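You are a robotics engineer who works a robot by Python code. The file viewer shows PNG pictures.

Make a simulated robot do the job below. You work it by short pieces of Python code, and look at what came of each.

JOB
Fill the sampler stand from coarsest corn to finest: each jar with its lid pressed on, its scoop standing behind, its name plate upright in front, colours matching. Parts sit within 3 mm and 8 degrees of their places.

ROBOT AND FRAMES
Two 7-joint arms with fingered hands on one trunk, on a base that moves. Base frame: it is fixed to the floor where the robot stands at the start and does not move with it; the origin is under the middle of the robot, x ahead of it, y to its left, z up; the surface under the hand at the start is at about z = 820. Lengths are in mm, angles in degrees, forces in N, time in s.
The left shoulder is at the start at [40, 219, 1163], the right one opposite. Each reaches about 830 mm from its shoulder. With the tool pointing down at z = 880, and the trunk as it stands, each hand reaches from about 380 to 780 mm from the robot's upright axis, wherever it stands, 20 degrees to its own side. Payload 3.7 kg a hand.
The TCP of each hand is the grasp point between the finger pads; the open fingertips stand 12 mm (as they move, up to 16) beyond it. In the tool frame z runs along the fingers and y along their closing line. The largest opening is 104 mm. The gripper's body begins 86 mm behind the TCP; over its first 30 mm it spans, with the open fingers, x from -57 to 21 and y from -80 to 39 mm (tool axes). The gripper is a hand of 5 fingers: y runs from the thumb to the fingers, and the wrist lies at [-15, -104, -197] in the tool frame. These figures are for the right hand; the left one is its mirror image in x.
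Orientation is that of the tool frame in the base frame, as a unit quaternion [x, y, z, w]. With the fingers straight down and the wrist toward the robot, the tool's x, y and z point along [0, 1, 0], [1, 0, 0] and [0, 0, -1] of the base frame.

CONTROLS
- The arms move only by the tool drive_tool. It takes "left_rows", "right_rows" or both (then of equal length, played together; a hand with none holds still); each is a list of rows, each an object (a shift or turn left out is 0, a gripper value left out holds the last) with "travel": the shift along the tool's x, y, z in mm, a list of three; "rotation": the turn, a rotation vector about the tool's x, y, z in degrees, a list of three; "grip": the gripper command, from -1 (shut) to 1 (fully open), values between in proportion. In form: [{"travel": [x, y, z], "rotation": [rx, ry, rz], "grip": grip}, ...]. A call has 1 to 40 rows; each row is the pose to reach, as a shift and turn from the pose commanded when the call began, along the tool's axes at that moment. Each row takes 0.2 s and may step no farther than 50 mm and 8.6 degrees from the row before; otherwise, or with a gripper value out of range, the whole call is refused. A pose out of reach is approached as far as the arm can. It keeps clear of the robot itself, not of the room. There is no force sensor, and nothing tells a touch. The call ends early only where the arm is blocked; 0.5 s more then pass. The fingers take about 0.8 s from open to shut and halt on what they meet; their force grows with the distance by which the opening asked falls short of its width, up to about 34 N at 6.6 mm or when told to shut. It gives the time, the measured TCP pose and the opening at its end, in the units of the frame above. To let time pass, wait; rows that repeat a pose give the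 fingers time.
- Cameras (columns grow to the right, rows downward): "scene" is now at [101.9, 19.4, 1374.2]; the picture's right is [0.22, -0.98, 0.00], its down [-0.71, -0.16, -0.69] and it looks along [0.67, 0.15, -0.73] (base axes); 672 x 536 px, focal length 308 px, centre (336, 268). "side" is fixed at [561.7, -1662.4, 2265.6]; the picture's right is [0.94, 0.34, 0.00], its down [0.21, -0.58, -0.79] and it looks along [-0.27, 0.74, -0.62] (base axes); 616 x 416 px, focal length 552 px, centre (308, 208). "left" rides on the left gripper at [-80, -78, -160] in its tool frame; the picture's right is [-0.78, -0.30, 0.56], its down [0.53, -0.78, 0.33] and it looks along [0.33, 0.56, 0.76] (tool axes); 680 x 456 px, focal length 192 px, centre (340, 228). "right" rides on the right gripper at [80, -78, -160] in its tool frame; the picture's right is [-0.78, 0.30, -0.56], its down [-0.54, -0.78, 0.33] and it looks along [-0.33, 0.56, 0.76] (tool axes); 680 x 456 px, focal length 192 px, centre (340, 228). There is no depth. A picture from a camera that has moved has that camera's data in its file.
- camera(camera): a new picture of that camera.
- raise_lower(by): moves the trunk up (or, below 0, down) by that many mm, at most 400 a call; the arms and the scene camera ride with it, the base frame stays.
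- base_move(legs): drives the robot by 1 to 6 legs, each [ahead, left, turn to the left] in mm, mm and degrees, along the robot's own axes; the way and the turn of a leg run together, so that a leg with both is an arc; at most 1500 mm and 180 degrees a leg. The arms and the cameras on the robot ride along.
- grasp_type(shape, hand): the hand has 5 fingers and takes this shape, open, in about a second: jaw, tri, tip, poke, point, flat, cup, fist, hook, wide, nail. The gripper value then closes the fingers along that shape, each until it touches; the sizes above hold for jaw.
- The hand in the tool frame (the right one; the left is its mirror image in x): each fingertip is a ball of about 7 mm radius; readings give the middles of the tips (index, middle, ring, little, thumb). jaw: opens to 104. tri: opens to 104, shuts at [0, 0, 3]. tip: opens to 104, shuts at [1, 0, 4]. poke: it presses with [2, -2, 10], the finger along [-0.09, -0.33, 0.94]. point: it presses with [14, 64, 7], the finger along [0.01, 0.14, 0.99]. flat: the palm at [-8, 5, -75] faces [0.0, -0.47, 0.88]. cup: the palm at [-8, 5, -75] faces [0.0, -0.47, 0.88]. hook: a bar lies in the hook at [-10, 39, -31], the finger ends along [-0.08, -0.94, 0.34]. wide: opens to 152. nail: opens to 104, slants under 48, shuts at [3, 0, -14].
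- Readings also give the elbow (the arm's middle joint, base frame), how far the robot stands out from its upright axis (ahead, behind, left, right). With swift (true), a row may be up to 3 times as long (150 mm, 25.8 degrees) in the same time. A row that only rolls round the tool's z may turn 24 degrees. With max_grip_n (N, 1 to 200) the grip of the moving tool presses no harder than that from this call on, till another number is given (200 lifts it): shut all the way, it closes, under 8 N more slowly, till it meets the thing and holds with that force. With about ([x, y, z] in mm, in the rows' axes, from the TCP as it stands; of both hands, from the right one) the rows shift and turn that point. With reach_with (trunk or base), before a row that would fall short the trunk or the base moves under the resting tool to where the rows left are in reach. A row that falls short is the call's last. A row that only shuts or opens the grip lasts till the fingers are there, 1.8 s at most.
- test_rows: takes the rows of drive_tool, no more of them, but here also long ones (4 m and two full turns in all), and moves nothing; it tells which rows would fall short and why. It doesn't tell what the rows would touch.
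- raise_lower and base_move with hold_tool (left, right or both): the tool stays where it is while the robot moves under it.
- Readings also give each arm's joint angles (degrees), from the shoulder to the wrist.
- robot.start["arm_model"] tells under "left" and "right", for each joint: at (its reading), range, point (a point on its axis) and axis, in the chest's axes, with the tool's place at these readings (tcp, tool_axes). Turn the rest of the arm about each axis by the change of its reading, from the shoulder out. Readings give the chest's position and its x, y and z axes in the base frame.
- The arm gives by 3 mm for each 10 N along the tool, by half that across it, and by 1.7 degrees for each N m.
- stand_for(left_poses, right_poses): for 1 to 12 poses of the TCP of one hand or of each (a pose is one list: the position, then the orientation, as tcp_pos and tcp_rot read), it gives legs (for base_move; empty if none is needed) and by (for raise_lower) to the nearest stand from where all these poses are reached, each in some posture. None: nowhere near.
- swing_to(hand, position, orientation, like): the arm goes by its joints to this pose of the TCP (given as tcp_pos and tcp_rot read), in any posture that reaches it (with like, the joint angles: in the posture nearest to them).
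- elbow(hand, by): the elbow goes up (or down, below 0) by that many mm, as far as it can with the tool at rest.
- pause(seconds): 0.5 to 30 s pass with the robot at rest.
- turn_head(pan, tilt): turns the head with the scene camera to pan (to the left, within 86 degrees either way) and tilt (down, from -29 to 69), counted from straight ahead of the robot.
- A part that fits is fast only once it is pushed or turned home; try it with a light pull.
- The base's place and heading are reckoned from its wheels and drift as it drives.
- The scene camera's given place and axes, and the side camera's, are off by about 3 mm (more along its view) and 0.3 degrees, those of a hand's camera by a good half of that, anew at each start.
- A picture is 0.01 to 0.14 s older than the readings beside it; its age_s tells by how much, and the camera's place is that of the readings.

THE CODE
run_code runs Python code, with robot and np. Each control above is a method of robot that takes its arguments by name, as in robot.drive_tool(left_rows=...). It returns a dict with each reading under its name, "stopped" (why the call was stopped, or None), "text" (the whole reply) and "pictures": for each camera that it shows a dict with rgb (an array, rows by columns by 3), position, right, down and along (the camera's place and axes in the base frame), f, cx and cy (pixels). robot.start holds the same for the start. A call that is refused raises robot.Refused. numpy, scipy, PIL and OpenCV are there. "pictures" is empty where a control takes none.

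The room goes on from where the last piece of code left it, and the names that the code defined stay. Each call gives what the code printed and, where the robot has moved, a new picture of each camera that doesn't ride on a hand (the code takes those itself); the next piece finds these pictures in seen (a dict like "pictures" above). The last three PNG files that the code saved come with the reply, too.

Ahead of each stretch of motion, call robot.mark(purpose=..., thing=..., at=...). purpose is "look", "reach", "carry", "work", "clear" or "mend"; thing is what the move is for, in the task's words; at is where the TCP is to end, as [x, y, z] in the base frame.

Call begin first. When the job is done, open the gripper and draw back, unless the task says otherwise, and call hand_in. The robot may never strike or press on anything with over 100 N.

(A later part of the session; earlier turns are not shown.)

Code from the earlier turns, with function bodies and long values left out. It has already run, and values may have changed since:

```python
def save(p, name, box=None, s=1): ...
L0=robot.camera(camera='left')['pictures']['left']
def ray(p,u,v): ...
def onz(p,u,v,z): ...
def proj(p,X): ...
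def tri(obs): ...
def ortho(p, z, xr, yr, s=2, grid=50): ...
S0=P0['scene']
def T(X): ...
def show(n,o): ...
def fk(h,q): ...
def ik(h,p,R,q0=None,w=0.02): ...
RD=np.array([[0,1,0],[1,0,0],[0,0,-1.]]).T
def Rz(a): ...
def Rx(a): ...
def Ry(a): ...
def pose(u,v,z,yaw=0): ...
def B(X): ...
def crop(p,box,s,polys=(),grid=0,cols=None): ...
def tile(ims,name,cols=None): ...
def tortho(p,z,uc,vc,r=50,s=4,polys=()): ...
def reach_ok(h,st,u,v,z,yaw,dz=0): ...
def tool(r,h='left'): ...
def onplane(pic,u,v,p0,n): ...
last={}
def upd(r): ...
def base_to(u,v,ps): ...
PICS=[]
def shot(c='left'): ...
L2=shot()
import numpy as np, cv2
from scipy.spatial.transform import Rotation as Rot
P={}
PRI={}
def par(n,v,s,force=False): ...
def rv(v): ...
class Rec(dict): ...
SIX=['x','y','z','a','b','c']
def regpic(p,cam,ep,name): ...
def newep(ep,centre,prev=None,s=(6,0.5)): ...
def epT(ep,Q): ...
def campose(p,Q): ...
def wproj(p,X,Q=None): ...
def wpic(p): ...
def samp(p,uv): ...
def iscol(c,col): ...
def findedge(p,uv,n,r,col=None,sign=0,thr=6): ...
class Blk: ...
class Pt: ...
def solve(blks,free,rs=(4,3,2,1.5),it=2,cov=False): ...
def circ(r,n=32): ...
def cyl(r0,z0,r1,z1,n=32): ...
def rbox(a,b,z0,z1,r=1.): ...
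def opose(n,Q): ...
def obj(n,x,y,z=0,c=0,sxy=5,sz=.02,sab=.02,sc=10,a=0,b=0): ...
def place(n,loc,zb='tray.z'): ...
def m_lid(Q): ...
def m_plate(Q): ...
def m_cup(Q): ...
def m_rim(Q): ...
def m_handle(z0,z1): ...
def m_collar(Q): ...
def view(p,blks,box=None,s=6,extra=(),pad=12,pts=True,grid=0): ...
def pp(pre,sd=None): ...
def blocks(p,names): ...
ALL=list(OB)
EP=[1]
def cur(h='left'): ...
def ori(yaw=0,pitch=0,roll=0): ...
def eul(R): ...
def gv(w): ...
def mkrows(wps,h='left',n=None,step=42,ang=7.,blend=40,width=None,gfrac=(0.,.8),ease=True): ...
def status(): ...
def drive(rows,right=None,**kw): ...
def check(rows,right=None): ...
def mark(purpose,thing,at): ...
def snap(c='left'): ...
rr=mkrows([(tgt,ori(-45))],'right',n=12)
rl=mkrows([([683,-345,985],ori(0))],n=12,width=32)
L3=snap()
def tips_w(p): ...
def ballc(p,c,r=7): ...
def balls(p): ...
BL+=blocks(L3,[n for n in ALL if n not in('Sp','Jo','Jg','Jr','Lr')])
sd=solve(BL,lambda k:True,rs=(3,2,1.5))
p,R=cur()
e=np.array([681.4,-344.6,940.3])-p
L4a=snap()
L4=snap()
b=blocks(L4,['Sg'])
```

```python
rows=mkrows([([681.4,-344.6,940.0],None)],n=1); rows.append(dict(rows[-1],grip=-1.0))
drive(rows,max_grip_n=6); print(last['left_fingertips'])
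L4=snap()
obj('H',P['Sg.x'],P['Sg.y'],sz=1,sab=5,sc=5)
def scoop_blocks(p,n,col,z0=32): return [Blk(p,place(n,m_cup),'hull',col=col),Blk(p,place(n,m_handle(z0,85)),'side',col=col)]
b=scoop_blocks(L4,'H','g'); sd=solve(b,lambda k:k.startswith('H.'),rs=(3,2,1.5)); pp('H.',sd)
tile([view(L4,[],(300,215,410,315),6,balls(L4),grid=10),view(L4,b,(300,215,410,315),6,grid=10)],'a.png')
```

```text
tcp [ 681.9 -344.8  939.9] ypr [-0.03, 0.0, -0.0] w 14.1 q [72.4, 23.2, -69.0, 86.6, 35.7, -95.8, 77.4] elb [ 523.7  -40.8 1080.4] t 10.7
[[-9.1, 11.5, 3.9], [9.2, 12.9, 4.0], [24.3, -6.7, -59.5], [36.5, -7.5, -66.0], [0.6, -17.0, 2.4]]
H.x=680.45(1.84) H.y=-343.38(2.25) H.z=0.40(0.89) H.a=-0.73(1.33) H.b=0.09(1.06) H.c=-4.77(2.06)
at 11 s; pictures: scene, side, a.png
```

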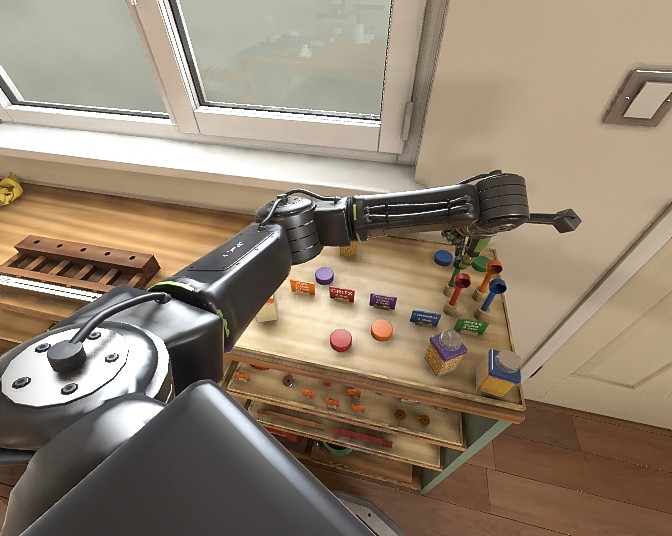

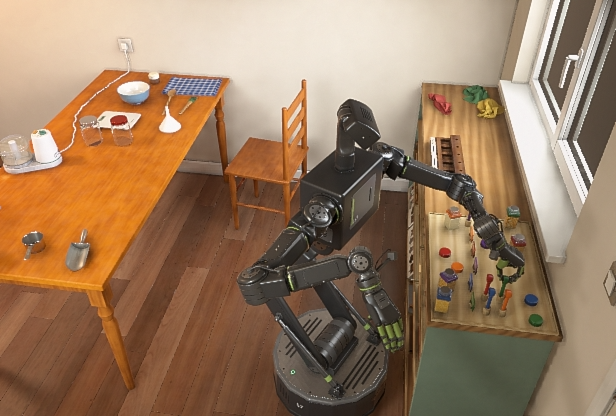

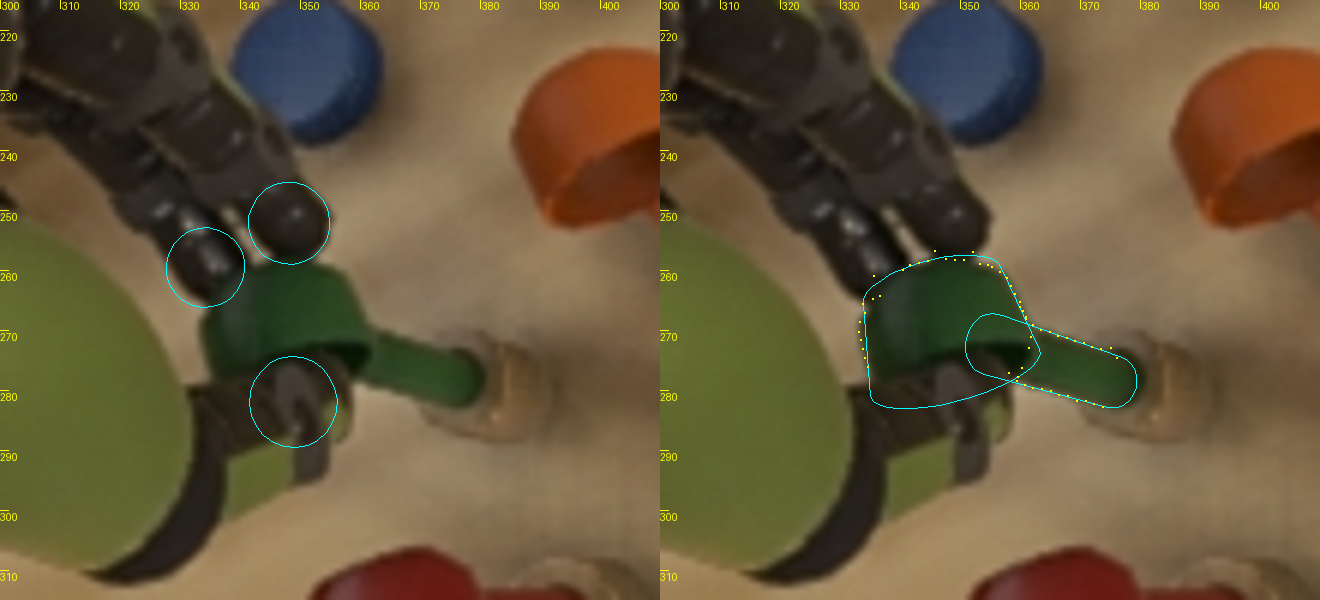

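```python
mark('carry','green scoop',[586,664,965])
p,R=cur()
drive(mkrows([(p+[0,0,55],None)],n=5)); print(last['left_fingertips'])
L5=snap(); S5=snap('scene')
tile([view(L5,[],(300,215,410,315),6,balls(L5),grid=10),view(S5,[],(430,190,520,300),6,grid=10)],'a.png')
```

```text
tcp [ 681.5 -346.1  994.1] ypr [-0.03, 0.16, 0.02] w 14.0 q [77.2, 22.4, -65.7, 86.5, 38.8, -101.0, 74.6] elb [ 524.2  -50.9 1107.1] t 12.2
[[-9.1, 11.5, 3.9], [9.2, 12.9, 4.0], [24.7, -4.7, -65.5], [36.9, -6.6, -70.8], [0.6, -17.0, 2.4]]
at 12 s; pictures: scene, side, a.png
```

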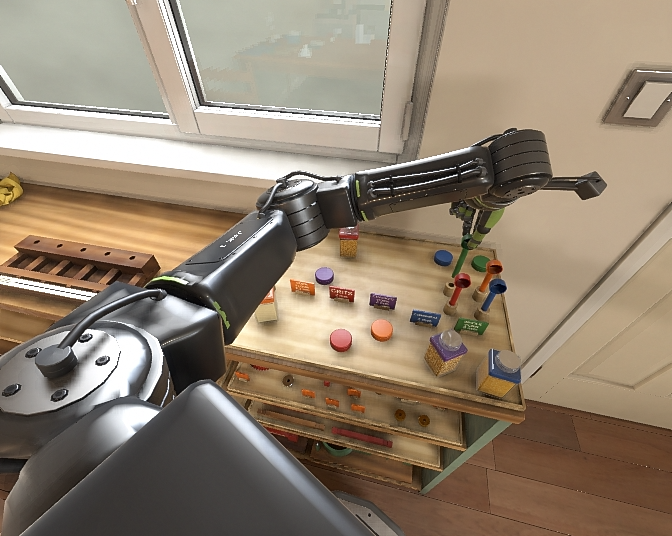

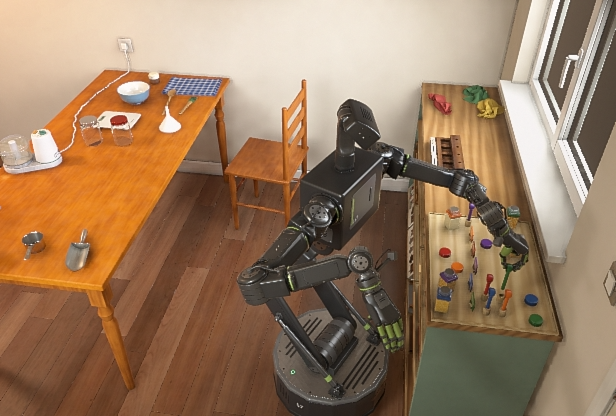

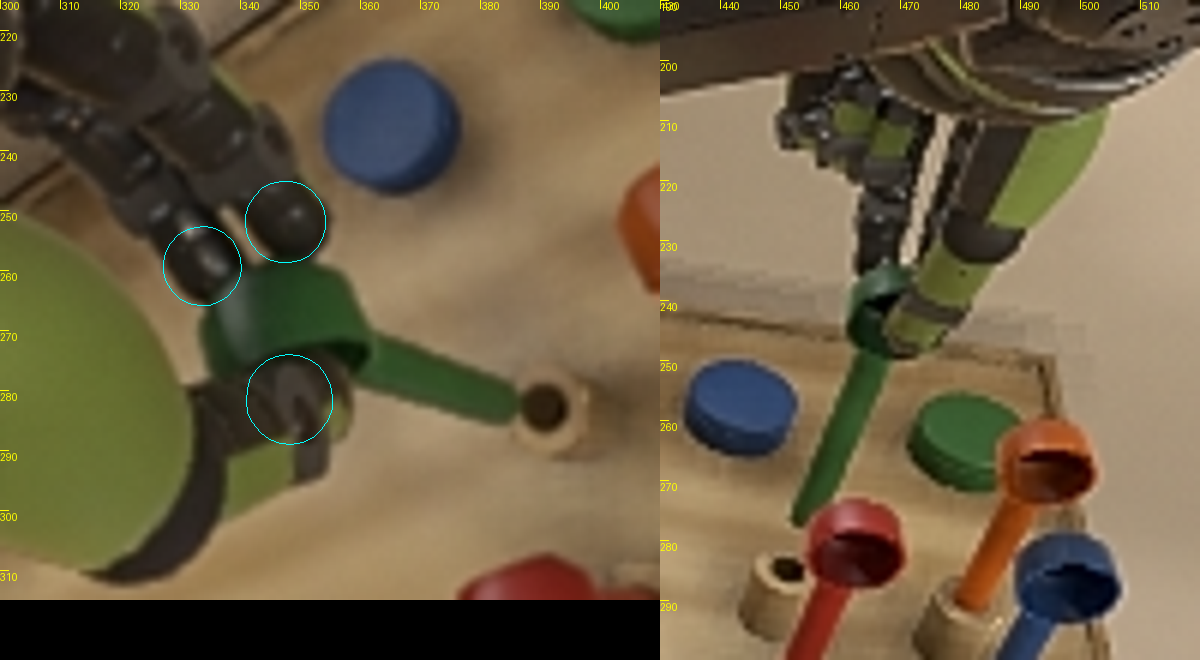

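```python
ms=[];Rms=[]
for q in PICS:
    if q['cam']=='left' and 'tcp' in q:
        t,R=q['tcp']; ms.append((q['position']-t)@R); Rms.append(R.T@np.array([q['right'],q['down'],q['along']]).T)
M0=np.mean(ms,0); RM=Rot.from_matrix(Rms).mean().as_matrix(); print(np.array(ms),M0)
src=r'''
def toolw(p,Q=None):
    Q=P if Q is None else Q
    c,R=campose(p,Q); d=np.array([Q['left.'+k] for k in SIX])
    Rt=R@rv(d[3:]).T@RM.T
    return c-Rt@(M0+RM@d[:3]),Rt
def held(p,n,loc):
    def fn(Q):
        t,R=opose(n,Q); tw,Rw=toolw(p,Q); return (loc(Q)@R.T+t)@(Rw@RD.T).T+tw
    return fn
def heldpose(p,n):
    t,R=opose(n,P); tw,Rw=toolw(p); U=Rw@RD.T; return tw+U@t,U@R
def m_tip(Q): return np.r_[cyl(Q['tap.r'],0,Q['han.r'],Q['tap.z']),cyl(Q['han.r'],40,Q['han.r'],85)]
def tcp_for(n,pos,R=None):
    """tool pose that brings the held thing n to pos,R"""
    t,Rh=opose(n,P); U=(np.eye(3) if R is None else R)@Rh.T
    return np.array(pos,float)-U@t,U@RD
'''
open('/workdir/heldlib.py','w').write(src); exec(src)
par('tap.r',3.5,1.5);par('tap.z',6,3)
print(toolw(L4)[0],toolw(L5)[0])
obj('H',-1.4,0,P['tray.z']-toolw(L4)[0][2],sxy=5,sz=1.0,sab=5,sc=5)
def held_scoop(p,col,pv=None): return [Blk(pv or p,held(p,'H',m_cup),'hull',col=col,sig=1.),Blk(pv or p,held(p,'H',m_tip),'hull',col=col)]
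st=[n for n in ALL if n not in('Sg','Sp','Jo','Jg','Jr','Lr')]
b=held_scoop(L5,'g')+held_scoop(L5,'g',S5)+blocks(L5,st)+blocks(S5,[n for n in ALL if n not in('Sg','Sp','Jo','Jg','Jr')])
sd=solve(b,lambda k:k.split('.')[0] in('H','tap',L5['nm'],S5['nm']),rs=(3,2,1.5)); pp('H.',sd); pp('tap',sd); pp(L5['nm']); pp(S5['nm'])
tile([view(L5,b,(325,245,405,300),9,grid=10),view(S5,b,(440,225,490,295),9,grid=10)],'a.png')
tile([crop(S0,(0,245,205,325),7,grid=10)],'b.png')
tile([crop(L0,(260,300,405,450),6,grid=10)],'c.png')
```

```text
[[ -78.8  -77.6 -161.3]
 [ -79.3  -78.5 -160.1]
 [ -79.8  -78.1 -160.7]
 [ -79.8  -78.1 -160.7]
 [ -78.8  -78.1 -161.1]
 [ -79.2  -79.3 -161.9]] [ -79.3  -78.3 -161. ]
[ 682.  -344.2  940.1] [ 680.6 -346.4  995. ]
H.x=-1.79(0.33) H.y=3.07(0.29) H.z=-113.45(0.49) H.a=0.43(0.26) H.b=0.25(0.33) H.c=-2.06(2.69)
tap.r=3.50(1.50) tap.z=3.33(1.41)
l7.x=-0.04 l7.y=-0.38 l7.z=0.83 l7.a=-0.00 l7.b=-0.13 l7.c=-0.03
s8.x=-0.02 s8.y=0.02 s8.z=0.05 s8.a=-0.02 s8.b=-0.01 s8.c=0.03
at 12 s; pictures: a.png, b.png, c.png
```

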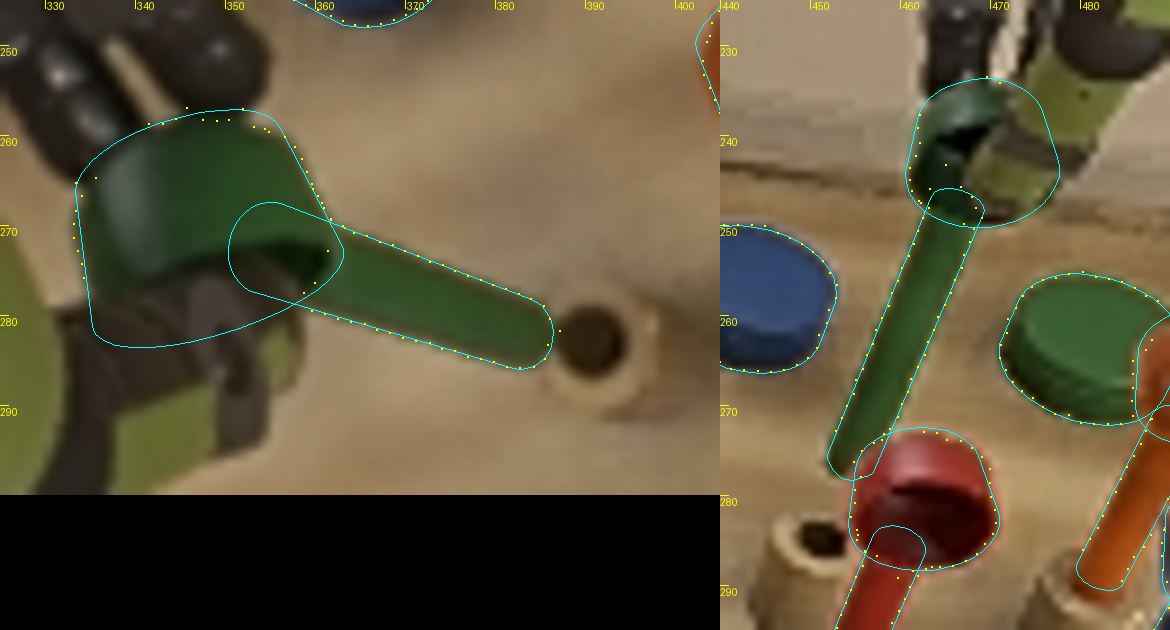

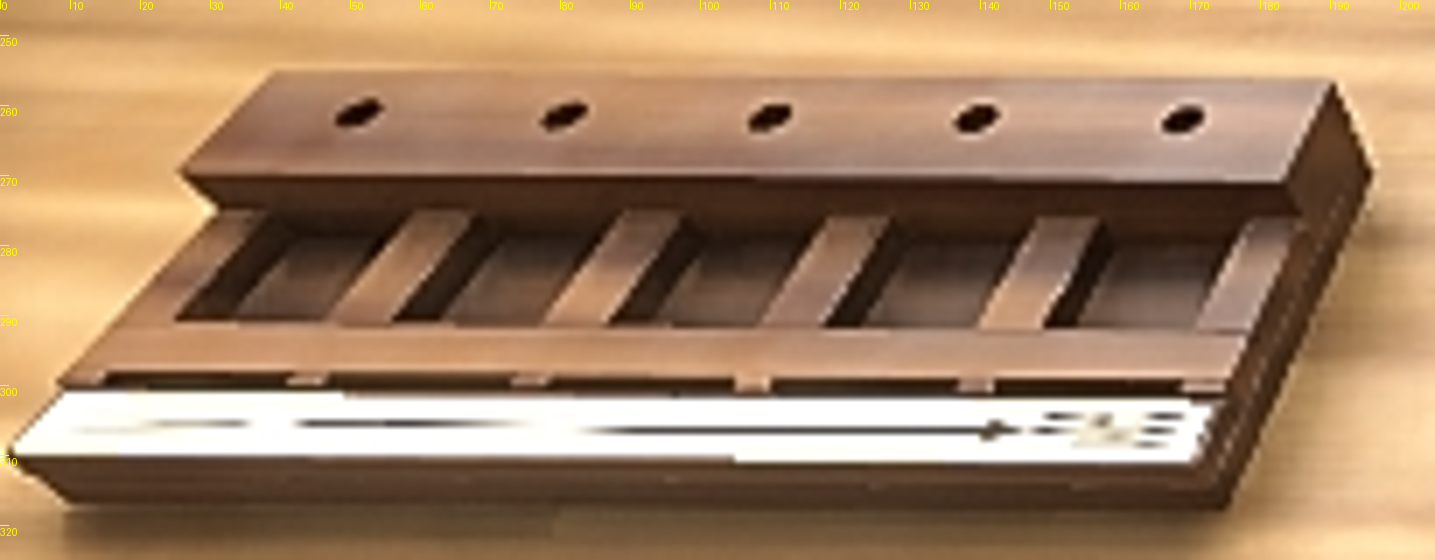

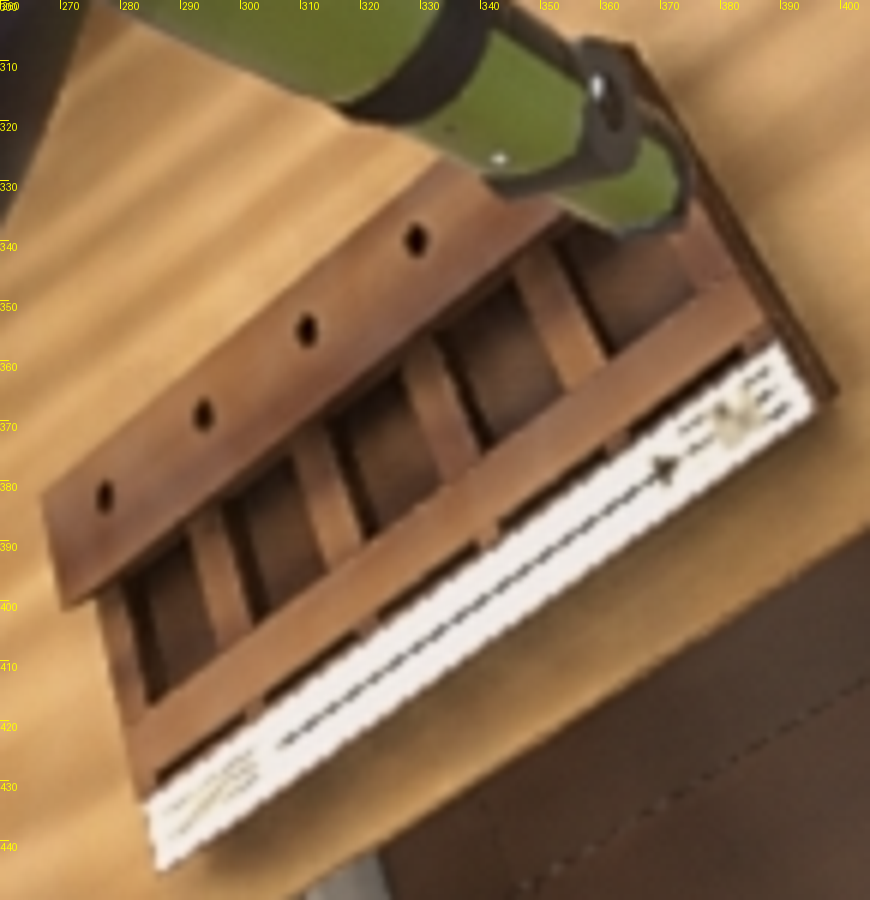

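```python
for k in list(PRI):
    a,_,b_=k.partition('.')
    if b_ in SIX and (a[0] in 'ls' and a[1:].isdigit() or a in('S0','L0','R0','L2','R2','S2')): PRI[k]=(0,.5 if b_ in 'xyz' else .09)
exec(open('/workdir/fitlib.py').read().split('def regpic')[1].split('EPC={}')[0].replace('(0.25,0.05)','(0.5,0.09)').join(['def regpic','']))
wS,wL=wpic(S0),wpic(L0)
sS=lambda a:(wS,a[0]/7,245+a[1]/7); sL=lambda a:(wL,260+a[0]/6,300+a[1]/6)
for n,a,b_ in [('rail BL',(274,72),(42,494)),('rail FL',(180,172),(63,610)),('h1',(359,112),(105,496)),('h2',(564,115),(204,415)),('h3',(770,117),(308,330)),('h4',(976,119),(416,240)),
  ('p1FL',(176,320),(150,708)),('p2FL',(393,323),(255,627)),('p3FL',(608,325),(368,540)),('p4FL',(825,327),(485,452)),('p5FL',(1043,329),(610,358)),('p5FR',(1196,331),(700,290)),('dFL',(7,450),(158,872)),('dFR',(1203,465),(820,405)),('botFR',(1226,506),(838,392))]:
    print(n,*tri([sS(a),sL(b_)]))
for n,a in [('wall1 back',(413,210)),('wall1 backR',(473,211)),('s1BL',(107,373)),('s1BR',(297,375)),('s1FR',(286,386)),('s2BL',(330,375)),('s5BL',(996,380)),('s5BR',(1188,382)),('s5FR',(1181,393))]: print(n,onz(*sS(a),852))
print('rail BR',onz(*sS((1334,81)),872),'FR',onz(*sS((1285,182)),872))
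```

```text
rail BL [603.9 703.4 868. ] [array([0.9, 0.3]), array([-0.6,  0.4])]
rail FL [559.3 704.4 866.9] [array([0.7, 0.2]), array([-0.5,  0.3])]
h1 [585.4 662.1 869. ] [array([0.6, 0.2]), array([-0.4,  0.3])]
h2 [586.2 594.6 868.4] [array([0.7, 0.2]), array([-0.4,  0.4])]
h3 [586.7 526.3 868.6] [array([0.6, 0.1]), array([-0.4,  0.4])]
h4 [587.9 459.2 868.2] [array([0.5, 0.1]), array([-0.3,  0.3])]
p1FL [511.6 682.8 851.3] [array([0.6, 0.2]), array([-0.4,  0.3])]
p2FL [513. 616. 850.] [array([0.6, 0.2]), array([-0.4,  0.4])]
p3FL [514.2 548.4 849.2] [array([1.1, 0.2]), array([-0.6,  0.6])]
p4FL [514.9 480.4 849.6] [array([0.9, 0.1]), array([-0.5,  0.6])]
p5FL [515.5 412.3 849.9] [array([0.8, 0. ]), array([-0.4,  0.6])]
p5FR [516.3 365.7 849.5] [array([0.4, 0. ]), array([-0.2,  0.3])]
dFL [464.5 702.2 847.5] [array([0.8, 0.2]), array([-0.5,  0.4])]
dFR [468.7 347.2 845.9] [array([-0.,  0.]), array([ 0., -0.])]
botFR [468.9 348.2 824.4] [array([ 0.2, -0. ]), array([-0.1,  0.1])]
wall1 back [558.5 639.4 852. ]
wall1 backR [558.5 619.6 852. ]
s1BL [490.6 689.8 852. ]
s1BR [491.2 631.4 852. ]
s1FR [487.  631.9 852. ]
s2BL [491.4 621.4 852. ]
s5BL [494.1 418.  852. ]
s5BR [494.7 359.5 852. ]
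s5FR [490.5 360.  852. ]
rail BR [604.5 346.5 872. ] FR [559.  346.2 872. ]
at 12 s; pictures: none, as the robot has not moved
```

```python
rows=mkrows([([681,-340,1078],ori(0)),([610,100,1078],None),([586,441,1015],None)],step=46,blend=50)
t=robot.test_rows(left_rows=rows)['text']; print(len(rows),t[:200])
if t.startswith('every'):
    drive(rows)
    base_to(90,20,-25); newep(2,(90,20),prev=1); EP[0]=2
    L6=snap(); S6=snap('scene'); status(); save(L6,'a.png',None,2)
```

```text
22 every row is in reach
left fingertips at the last pose, as now bent (base frame): [[498.0, 544.0, 1011.0], [495.0, 562.0, 1011.0], [474.0, 574.0, 1080.0], [470.0, 585.0, 1086.0], [467.0, 547.0, 1012.0
tcp [ 586.7  441.1 1016.7] ypr [-0.03, -0.09, 0.07] w 13.2 q [93.0, 114.9, -79.7, 61.3, 101.1, -68.4, -31.3] elb [ 236.3  297.7 1161.4] t 17.7
base [91.4 18.7] -24.9 t 19.9
tcp [ 588.2  658.8 1013.9] ypr [-0.03, -0.07, -0.09] w 11.8 q [93.0, 114.9, -79.8, 61.3, 101.2, -68.3, -31.3] elb [ 240.6  515.5 1161. ] t 19.9
at 20 s; pictures: scene, side, a.png
```

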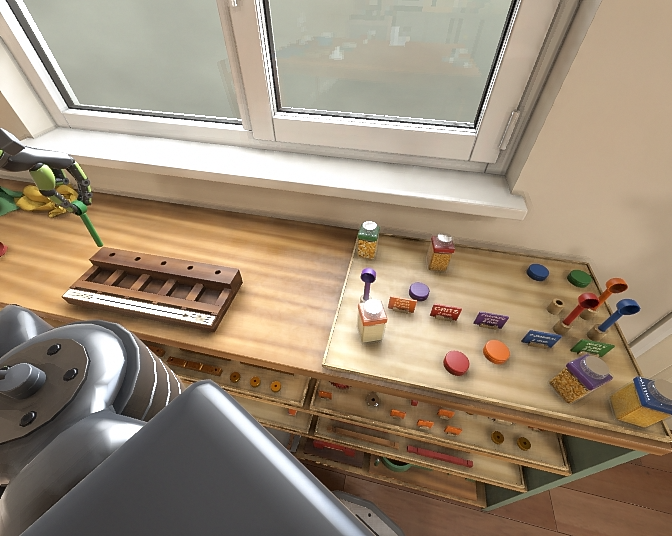

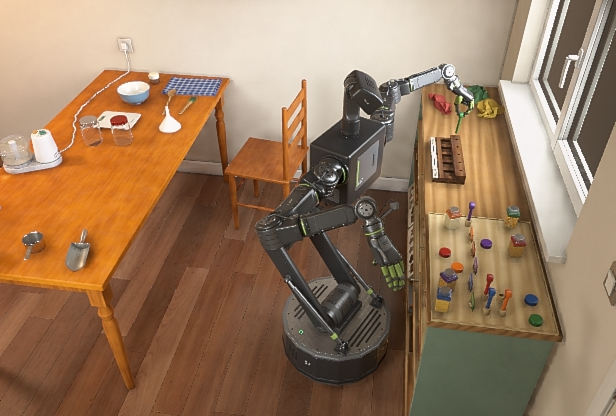

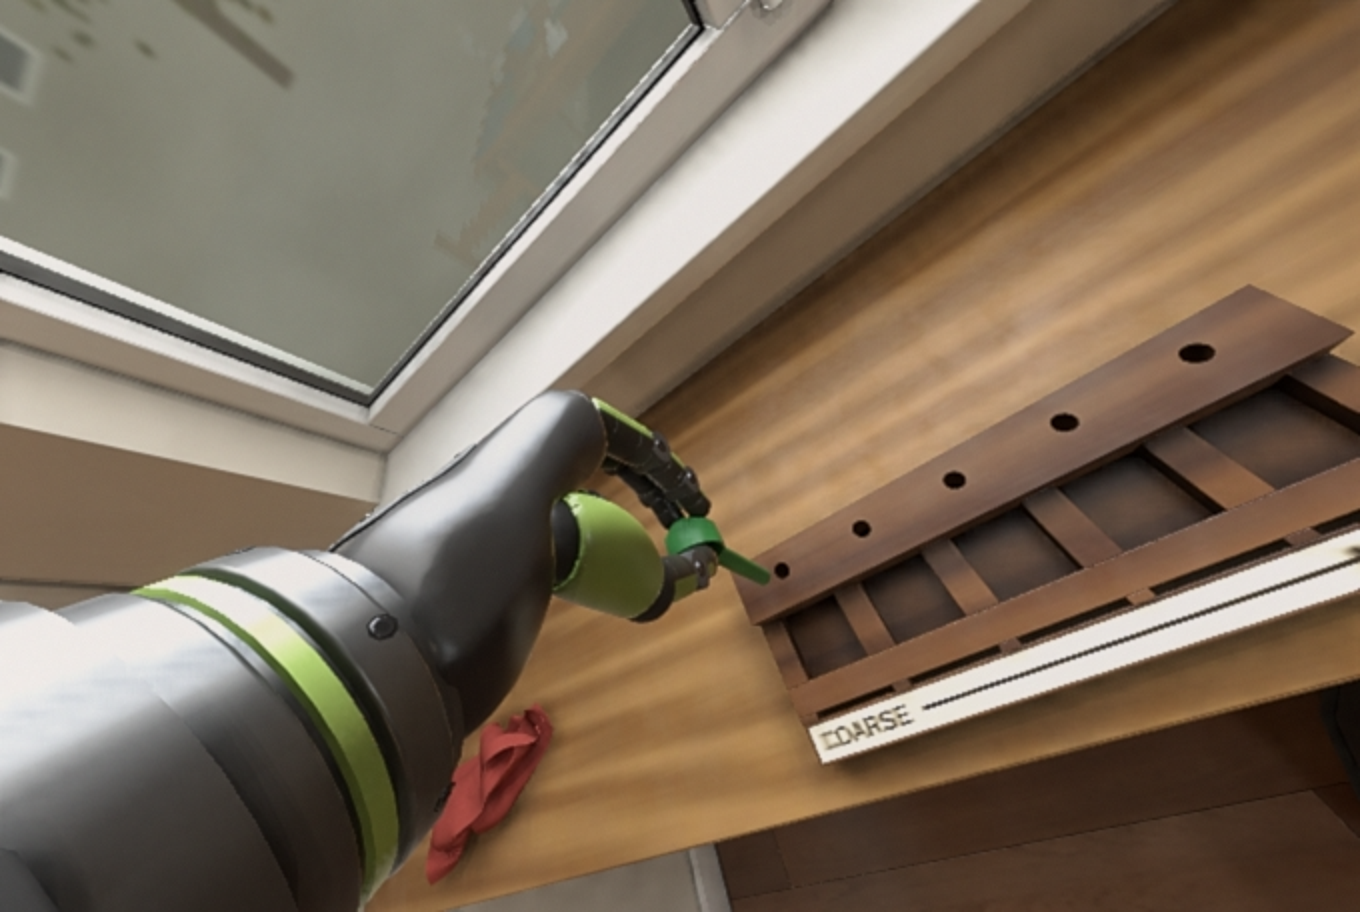

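```python
src=r'''
def st_world(L,Q): return np.asarray(L,float)@rv([0,0,Q['st.c']]).T+[Q['st.x'],Q['st.y'],0]
def colY(k,Q=P): return (3-k)*Q['sd.pitch']
def st_hole(k): return lambda Q: st_world(np.c_[circ(Q['sd.hr'],20)+[0,colY(k,Q)],np.full(20,Q['sd.z1'])],Q)
def st_outer(Q):
    w=Q['sd.w']/2; a,b_,z=Q['sd.rx0'],Q['sd.rx1'],Q['sd.z1']; e=3
    return st_world([[b_,w-e,z],[b_,-w+e,z],[b_-e,w,z],[a+e,w,z],[b_-e,-w,z],[a+e,-w,z],[a,w-e,z],[a,-w+e,z]],Q)
def st_pock(k,which):
    def fn(Q):
        y=colY(k,Q); h=Q['sd.pw']/2; x0,x1,z=Q['sd.px0'],Q['sd.rx0'],Q['sd.z2']; e=3
        E=dict(F=[[x0,y+h-e,z],[x0,y-h+e,z]],L=[[x0+e,y+h,z],[x1-10,y+h,z]],R=[[x0+e,y-h,z],[x1-10,y-h,z]])
        return st_world(sum([E[c] for c in which],[]),Q)
    return fn
def st_slot(k):
    def fn(Q):
        y=colY(k,Q); h=Q['sd.sl']/2; x0,x1,z=Q['sd.sx']-Q['sd.sw']/2,Q['sd.sx']+Q['sd.sw']/2,Q['sd.z2']
        return st_world([[x0,y-h,z],[x0,y+h,z],[x1,y+h,z],[x1,y-h,z]],Q)
    return fn
def st_slotback(k):
    def fn(Q):
        y=colY(k,Q); h=Q['sd.sl']/2-3; x1,z=Q['sd.sx']+Q['sd.sw']/2,Q['sd.z2']
        return st_world([[x1,y+h,z],[x1,y-h,z]],Q)
    return fn
def st_card(Q):
    h=Q['sd.cw']/2; x0,x1,z=Q['sd.cx0'],Q['sd.cx1'],Q['sd.z2']+Q['sd.cz']
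    return st_world([[x0,-h,z],[x0,h,z],[x1,h,z],[x1,-h,z]],Q)
def stand_blocks(p,holes=(1,2,3,4,5),pocks=(1,2,3,4,5),slots=(1,2,3,4,5),outer=True,card=True):
    b=[Blk(p,st_hole(k),'hull',sign=1,sig=.4,thr=15) for k in holes]
    b+=[Blk(p,st_pock(k,'FLR'),'segs',thr=10,sig=.7) for k in pocks]
    b+=[Blk(p,st_slotback(k),'segs',thr=12,sig=.8) for k in slots]
    if outer: b.append(Blk(p,st_outer,'segs',thr=10,sig=.7))
    if card: b.append(Blk(p,st_card,'hull',sign=-1,thr=40,sig=1.))
    return b
def handmask(p):
    m=np.zeros(p['rgb'].shape[:2],'u1')
    cv2.fillPoly(m,[np.array([[0,295],[70,285],[160,268],[205,228],[272,190],[300,192],[312,240],[338,275],[345,305],[322,317],[278,303],[262,355],[235,375],[228,405],[185,456],[0,456]])],1)
    tw,Rw=toolw(p); tp=p['tips']
    for a,b_,r in [([-9,30,-75],tp[0]+[0,14,-36],13),(tp[0]+[0,14,-36],tp[0],10),([9,30,-75],tp[1]+[0,22,-38],12),(tp[1]+[0,22,-38],tp[1],10),([-5,-30,-50],tp[4]+[0,-8,-18],15),(tp[4]+[0,-8,-18],tp[4],13)]:
        uv=wproj(p,np.array([a,b_],float)@Rw.T+tw); cv2.line(m,tuple(int(x) for x in uv[0]),tuple(int(x) for x in uv[1]),1,2*r)
    return m>0
'''
open('/workdir/standlib.py','w').write(src); exec(src)
par('st.x',586.8,5);par('st.y',526.3,5);par('st.c',.7,1)
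for k,v,s in [('pitch',68,.5),('hr',6.5,1),('z1',869,3),('z2',850,3),('w',356,3),('rx0',-25,2),('rx1',19,2),('pw',47.5,1.5),('px0',-72.5,2),('sx',-96,2),('sw',5,1),('sl',58,1.5),('cw',352,3),('cx0',-120,2),('cx1',-100,2),('cz',.3,.3)]: par('sd.'+k,v,s)
L6['mask']=handmask(L6); L0['tips']=np.array(robot.start['left_fingertips']); L0['mask']=handmask(L0)
hb=Pt(L6,lambda Q:st_world([[0,colY(k,Q),Q['sd.z1']] for k in range(1,6)],Q),np.array([(782,570),(862,529),(955,480),(1064,422),(1196,353)])/2)
hs=Pt(S6,lambda Q:st_world([[0,colY(k,Q),Q['sd.z1']] for k in range(1,6)],Q),[(111,256),(137,259),(164,263),(191,267),(219,271)],sig=1)
tray=[n for n in ALL if n!='Sg']
b6=blocks(S6,tray)
solve([hb,hs]+b6,lambda k:k.split('.')[0] in('e2',),rs=(5,4,3)); pp('e2')
SB=stand_blocks(S0)+stand_blocks(L0,holes=(1,2,3,4))+stand_blocks(L6)+stand_blocks(S6)
BL+=b6+blocks(L5,st)+blocks(S5,[n for n in ALL if n not in('Sg','Sp','Jo','Jg','Jr')])
sd=solve(BL+SB,lambda k:True,rs=(3,2,1.5))
for pre in ('e1','e2','left.','scene.','tray','st.','sd.',L6['nm'],S6['nm']): pp(pre,sd)
view(L6,SB,(350,130,680,390),4.5).save('a.png'); view(S6,SB,(55,190,255,335),7).save('b.png')
```

```text
e2.u=-0.61 e2.v=-0.23 e2.t=-0.13
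e1.u=0.17(0.57) e1.v=-0.94(0.77) e1.t=-0.08(0.06)
e2.u=-0.26(0.68) e2.v=-0.02(0.75) e2.t=-0.16(0.07)
left.x=2.21(0.84) left.y=-2.14(0.80) left.z=0.68(0.90) left.a=0.08(0.06) left.b=0.03(0.05) left.c=-0.03(0.06) left.bias=-0.04(0.04)
scene.x=0.77(1.03) scene.y=0.79(1.00) scene.z=1.69(1.09) scene.a=-0.08(0.06) scene.b=-0.07(0.07) scene.c=0.10(0.06) scene.bias=-0.08(0.03)
tray.z=826.17(1.04)
st.x=587.16(1.05) st.y=527.34(0.98) st.c=0.72(0.08)
sd.pitch=67.99(0.10) sd.hr=6.12(0.05) sd.z1=868.36(1.03) sd.z2=850.09(1.04) sd.w=355.57(0.55) sd.rx0=-26.46(0.09) sd.rx1=19.83(0.09) sd.pw=47.49(0.12) sd.px0=-73.53(0.14) sd.sx=-95.19(0.51) sd.sw=5.10(0.97) sd.sl=58.00(1.50) sd.cw=351.35(0.77) sd.cx0=-120.63(0.19) sd.cx1=-99.62(0.17) sd.cz=-1.32(0.18)
l9.x=-0.06(0.44) l9.y=-0.05(0.46) l9.z=-0.31(0.41) l9.a=-0.01(0.08) l9.b=0.07(0.07) l9.c=0.03(0.06)
s10.x=-0.06(0.47) s10.y=-0.04(0.42) s10.z=0.14(0.40) s10.a=-0.03(0.05) s10.b=0.00(0.06) s10.c=-0.04(0.06)
at 20 s; pictures: a.png, b.png
```

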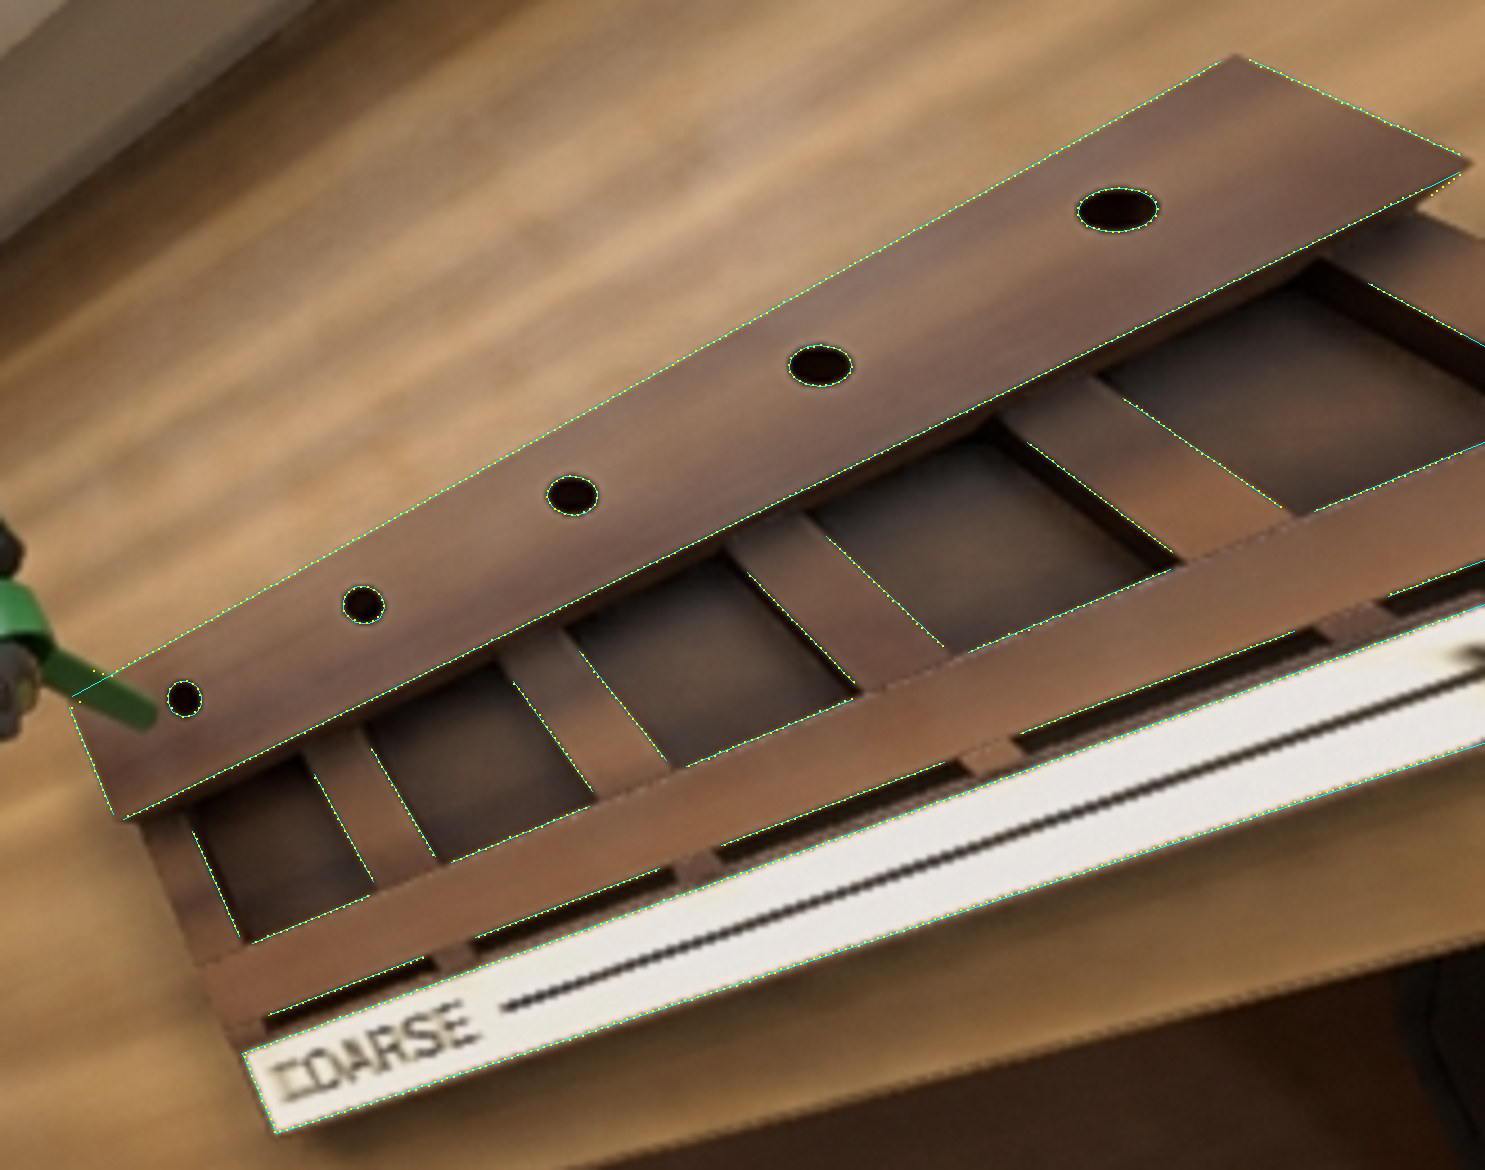

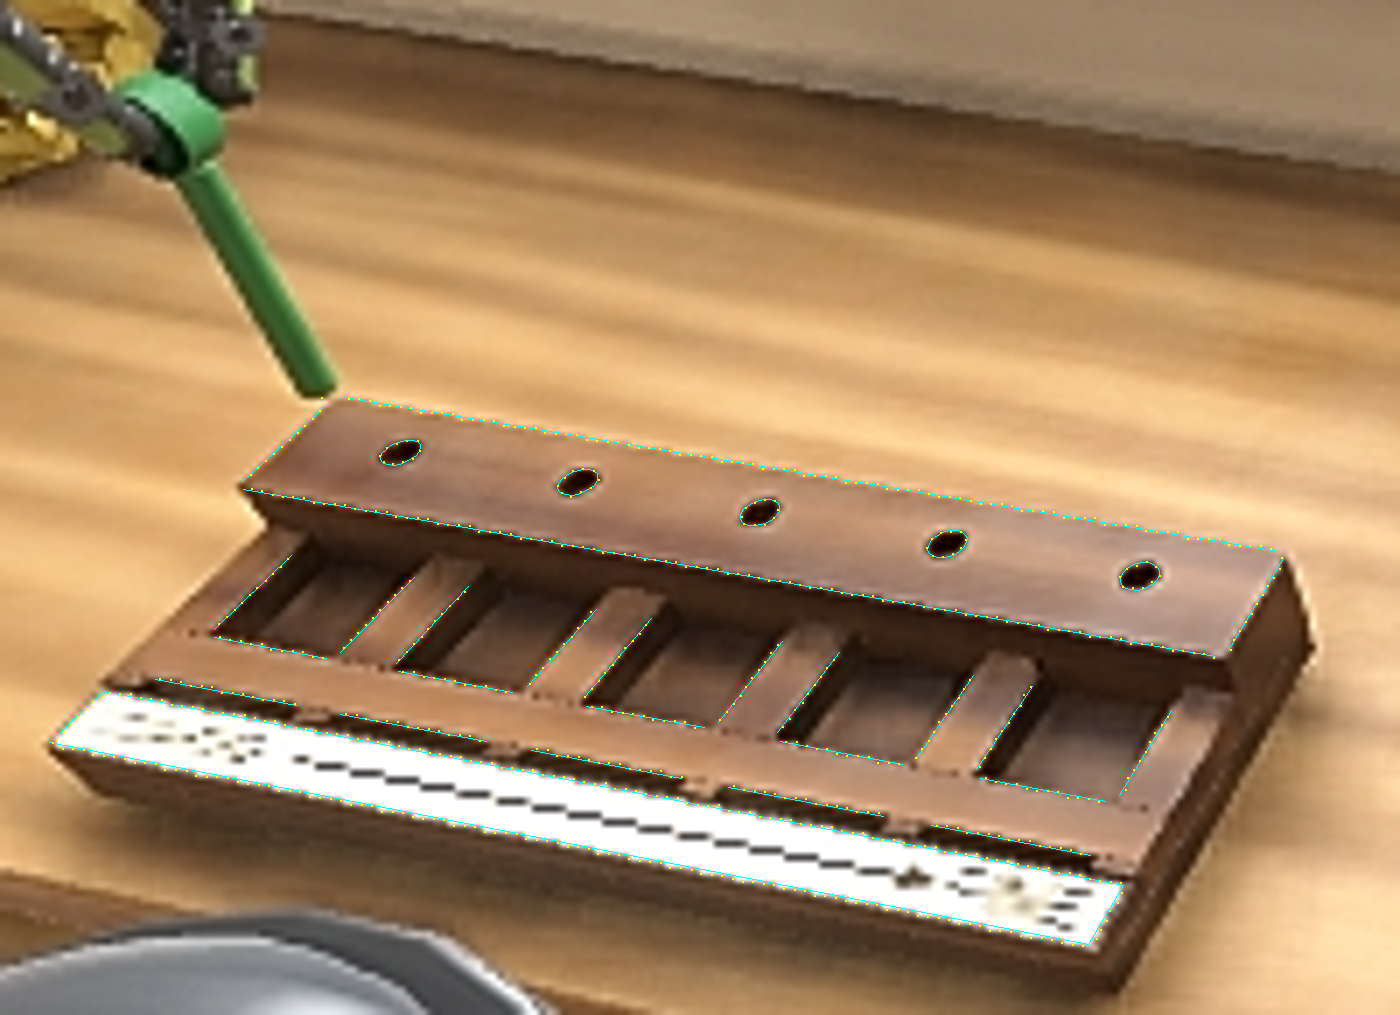

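```python
def nomask(p):
    q=dict(p); q.pop('mask',None); return q
def fit_held_scoop(L,S,col,rs=(6,4,3,2,1.5),sz=1.5):
    for k,s in zip(SIX,(8,8,sz,8,8,4)): PRI['H.'+k]=(P['H.'+k],s)
    Ln=nomask(L); b=held_scoop(L,col,Ln)+(held_scoop(L,col,S) if S else [])
    sd=solve(b,lambda k:k.startswith('H.'),rs=rs); pp('H.',sd)
    ims=[view(Ln,b,None,8,pad=8)]+([view(S,b,None,8,pad=8)] if S else [])
    return b,ims
P['H.x']=-12;P['H.b']=6
b,ims=fit_held_scoop(L6,S6,'g'); tile(ims,'a.png'); print(last['left_fingertips'])
t,R=heldpose(L6,'H'); print('tip',t,'hole',st_world([0,136,P['sd.z1']],P)); t_,R_=opose('H',P); print('cup in hand',t_+R_@[0,0,P['cup.z']])
```

```text
H.x=-9.05(0.29) H.y=9.66(0.36) H.z=-113.14(0.58) H.a=3.57(0.24) H.b=4.06(0.25) H.c=-4.66(2.20)
[[-8.7, 11.4, 4.7], [8.3, 12.2, 4.1], [25.0, -5.2, -63.5], [35.8, -7.3, -69.9], [-0.5, -16.2, 3.2]]
tip [578.1 668.2 902.1] hole [585.5 663.3 868.4]
cup in hand [ -1.9   3.4 -12.3]
at 20 s; pictures: a.png
```

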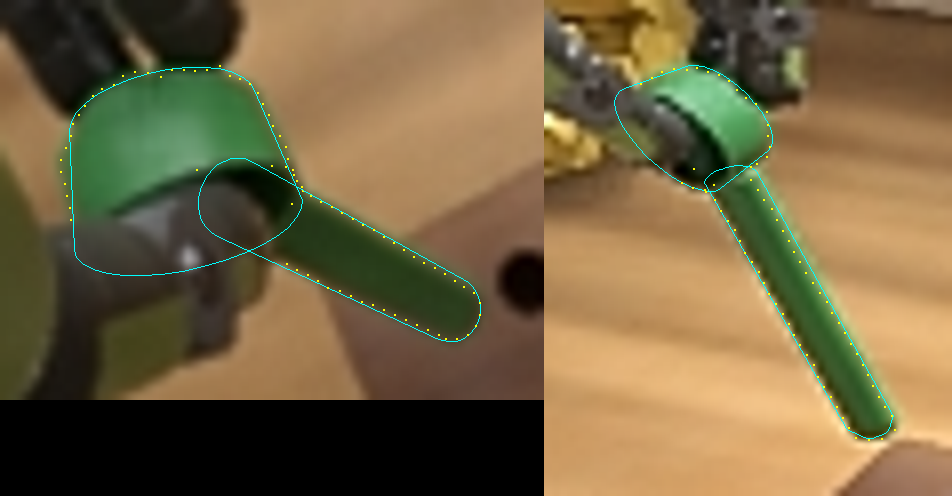

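```python
src=r'''
def rel_goto(Lpic,pos,R,**kw):
    """rows that take the tool, as the picture's fit places it, to pos,R"""
    tw,Rw=toolw(Lpic); p,Rc=cur()
    return mkrows([(p+(np.array(pos)-tw),R@Rw.T@Rc)],**kw)
def locate(L,S=None,**kw):
    L['mask']=handmask(L)
    b=stand_blocks(L,**kw); nm=[L['nm']]
    if S is not None: b+=stand_blocks(S,**kw); nm.append(S['nm'])
    solve(b,lambda k:k.split('.')[0] in nm,rs=(3,2,1.5)); pp(L['nm']+'.')
    return b
def hole(k,dz=0): return st_world([0,colY(k),P['sd.z1']+dz],P)
'''
open('/workdir/placelib.py','w').write(src); exec(src)
P['H.c']=-3
pos,R=tcp_for('H',hole(1,5),Rz(P['st.c'])); print(pos,eul(R))
drive(rel_goto(L6,pos,R,n=3))
L7=snap(); S7=snap('scene'); sb=locate(L7,S7)
b,ims=fit_held_scoop(L7,S7,'g',rs=(3,2,1.5)); t,R=heldpose(L7,'H'); print('tip-hole',(t-hole(1)).round(2).tolist(),eul(R@RD))
ring=[st_hole(1)(P)]
tile([view(b[0].p,b,(330,250,400,300),10,ring),view(S7,b,(70,200,130,270),9,ring)],'a.png')
```

```text
[586.6 660.8 987.2] [ 3.7 -4.3 -3.3]
tcp [586.4 659.8 987.3] ypr [3.8, -4.25, -3.3] w 14.1 q [98.1, 118.1, -88.1, 63.4, 104.8, -61.2, -29.6] elb [ 224.1  515.3 1146.8] t 20.7
l11.x=-0.11 l11.y=-0.51 l11.z=-0.40 l11.a=-0.06 l11.b=0.07 l11.c=-0.00
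H.x=-11.02(0.32) H.y=14.25(0.38) H.z=-112.74(0.59) H.a=5.87(0.25) H.b=5.31(0.26) H.c=-1.10(2.42)
tip-hole [-3.79, 3.05, 5.34] [2.8 1.5 2.2]
at 21 s; pictures: scene, side, a.png
```

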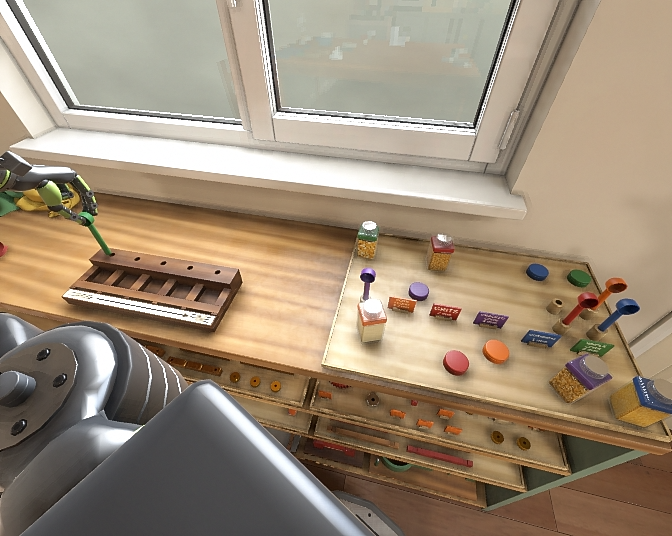

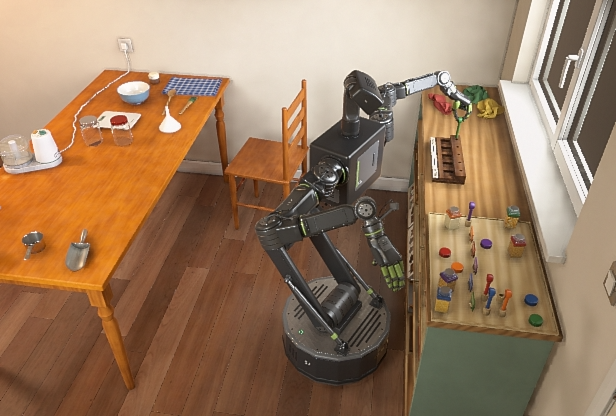

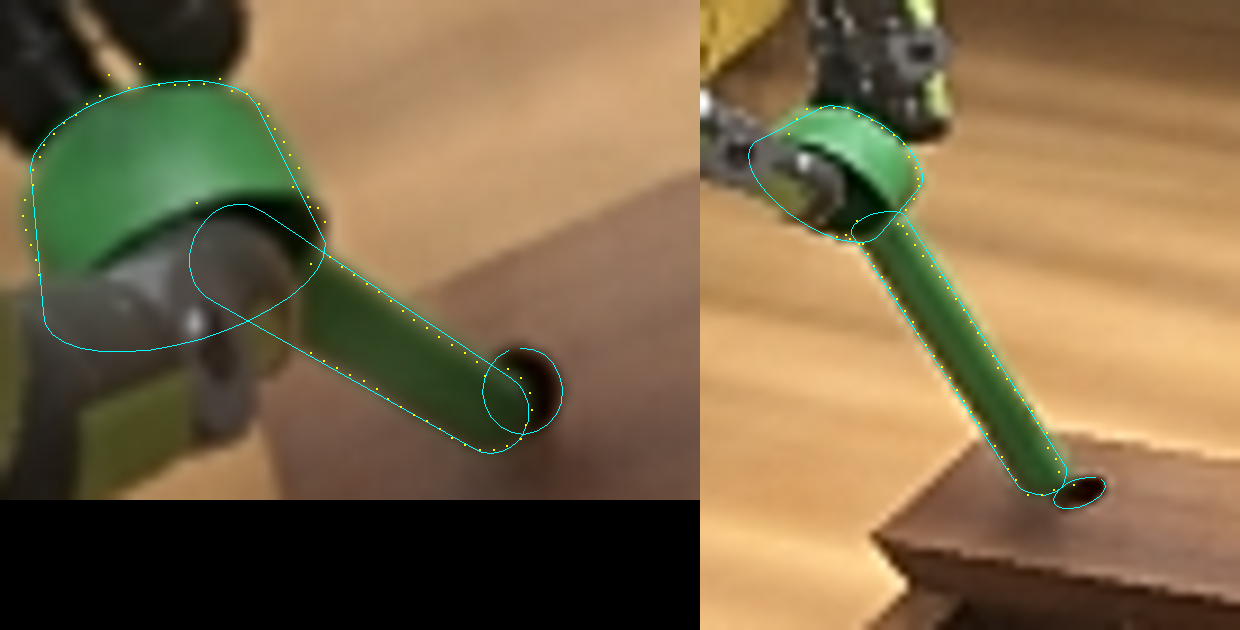

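```python
print(last['left_fingertips'],last['clock'])
L8=snap(); S8=snap('scene'); print(last['left_fingertips'],last['clock'],last['left_gripper_width'],L8['age_s'],L7['age_s'])
sb=locate(L8,S8)
b,ims=fit_held_scoop(L8,S8,'g',rs=(3,2,1.5)); t,R=heldpose(L8,'H'); print('tip-hole',(t-hole(1)).round(2).tolist(),eul(R@RD))
tile([crop(q,(318,235,400,305),5) for q in (L5,L6,L7,L8)],'a.png')
r=robot.camera(camera='left'); print(r.keys(), r['text'])
```

```text
[[-8.2, 10.9, 4.3], [8.2, 12.4, 4.0], [25.0, -5.2, -63.5], [35.8, -7.3, -69.9], [-1.5, -16.3, 3.1]] 20.7
[[-8.2, 10.9, 4.3], [8.2, 12.4, 4.0], [25.0, -5.2, -63.5], [35.8, -7.3, -69.9], [-1.5, -16.3, 3.1]] 20.7 14.1 0.03 0.03
l13.x=-0.10 l13.y=-0.50 l13.z=-0.41 l13.a=-0.06 l13.b=0.07 l13.c=-0.00
H.x=-11.13(0.31) H.y=14.10(0.38) H.z=-112.65(0.60) H.a=5.87(0.25) H.b=5.24(0.26) H.c=0.52(2.33)
tip-hole [-3.9, 2.89, 5.43] [4.4 1.4 2.2]
dict_keys(['stopped', 'text', 'taken', 'pictures']) taken
at 21 s; pictures: a.png
```

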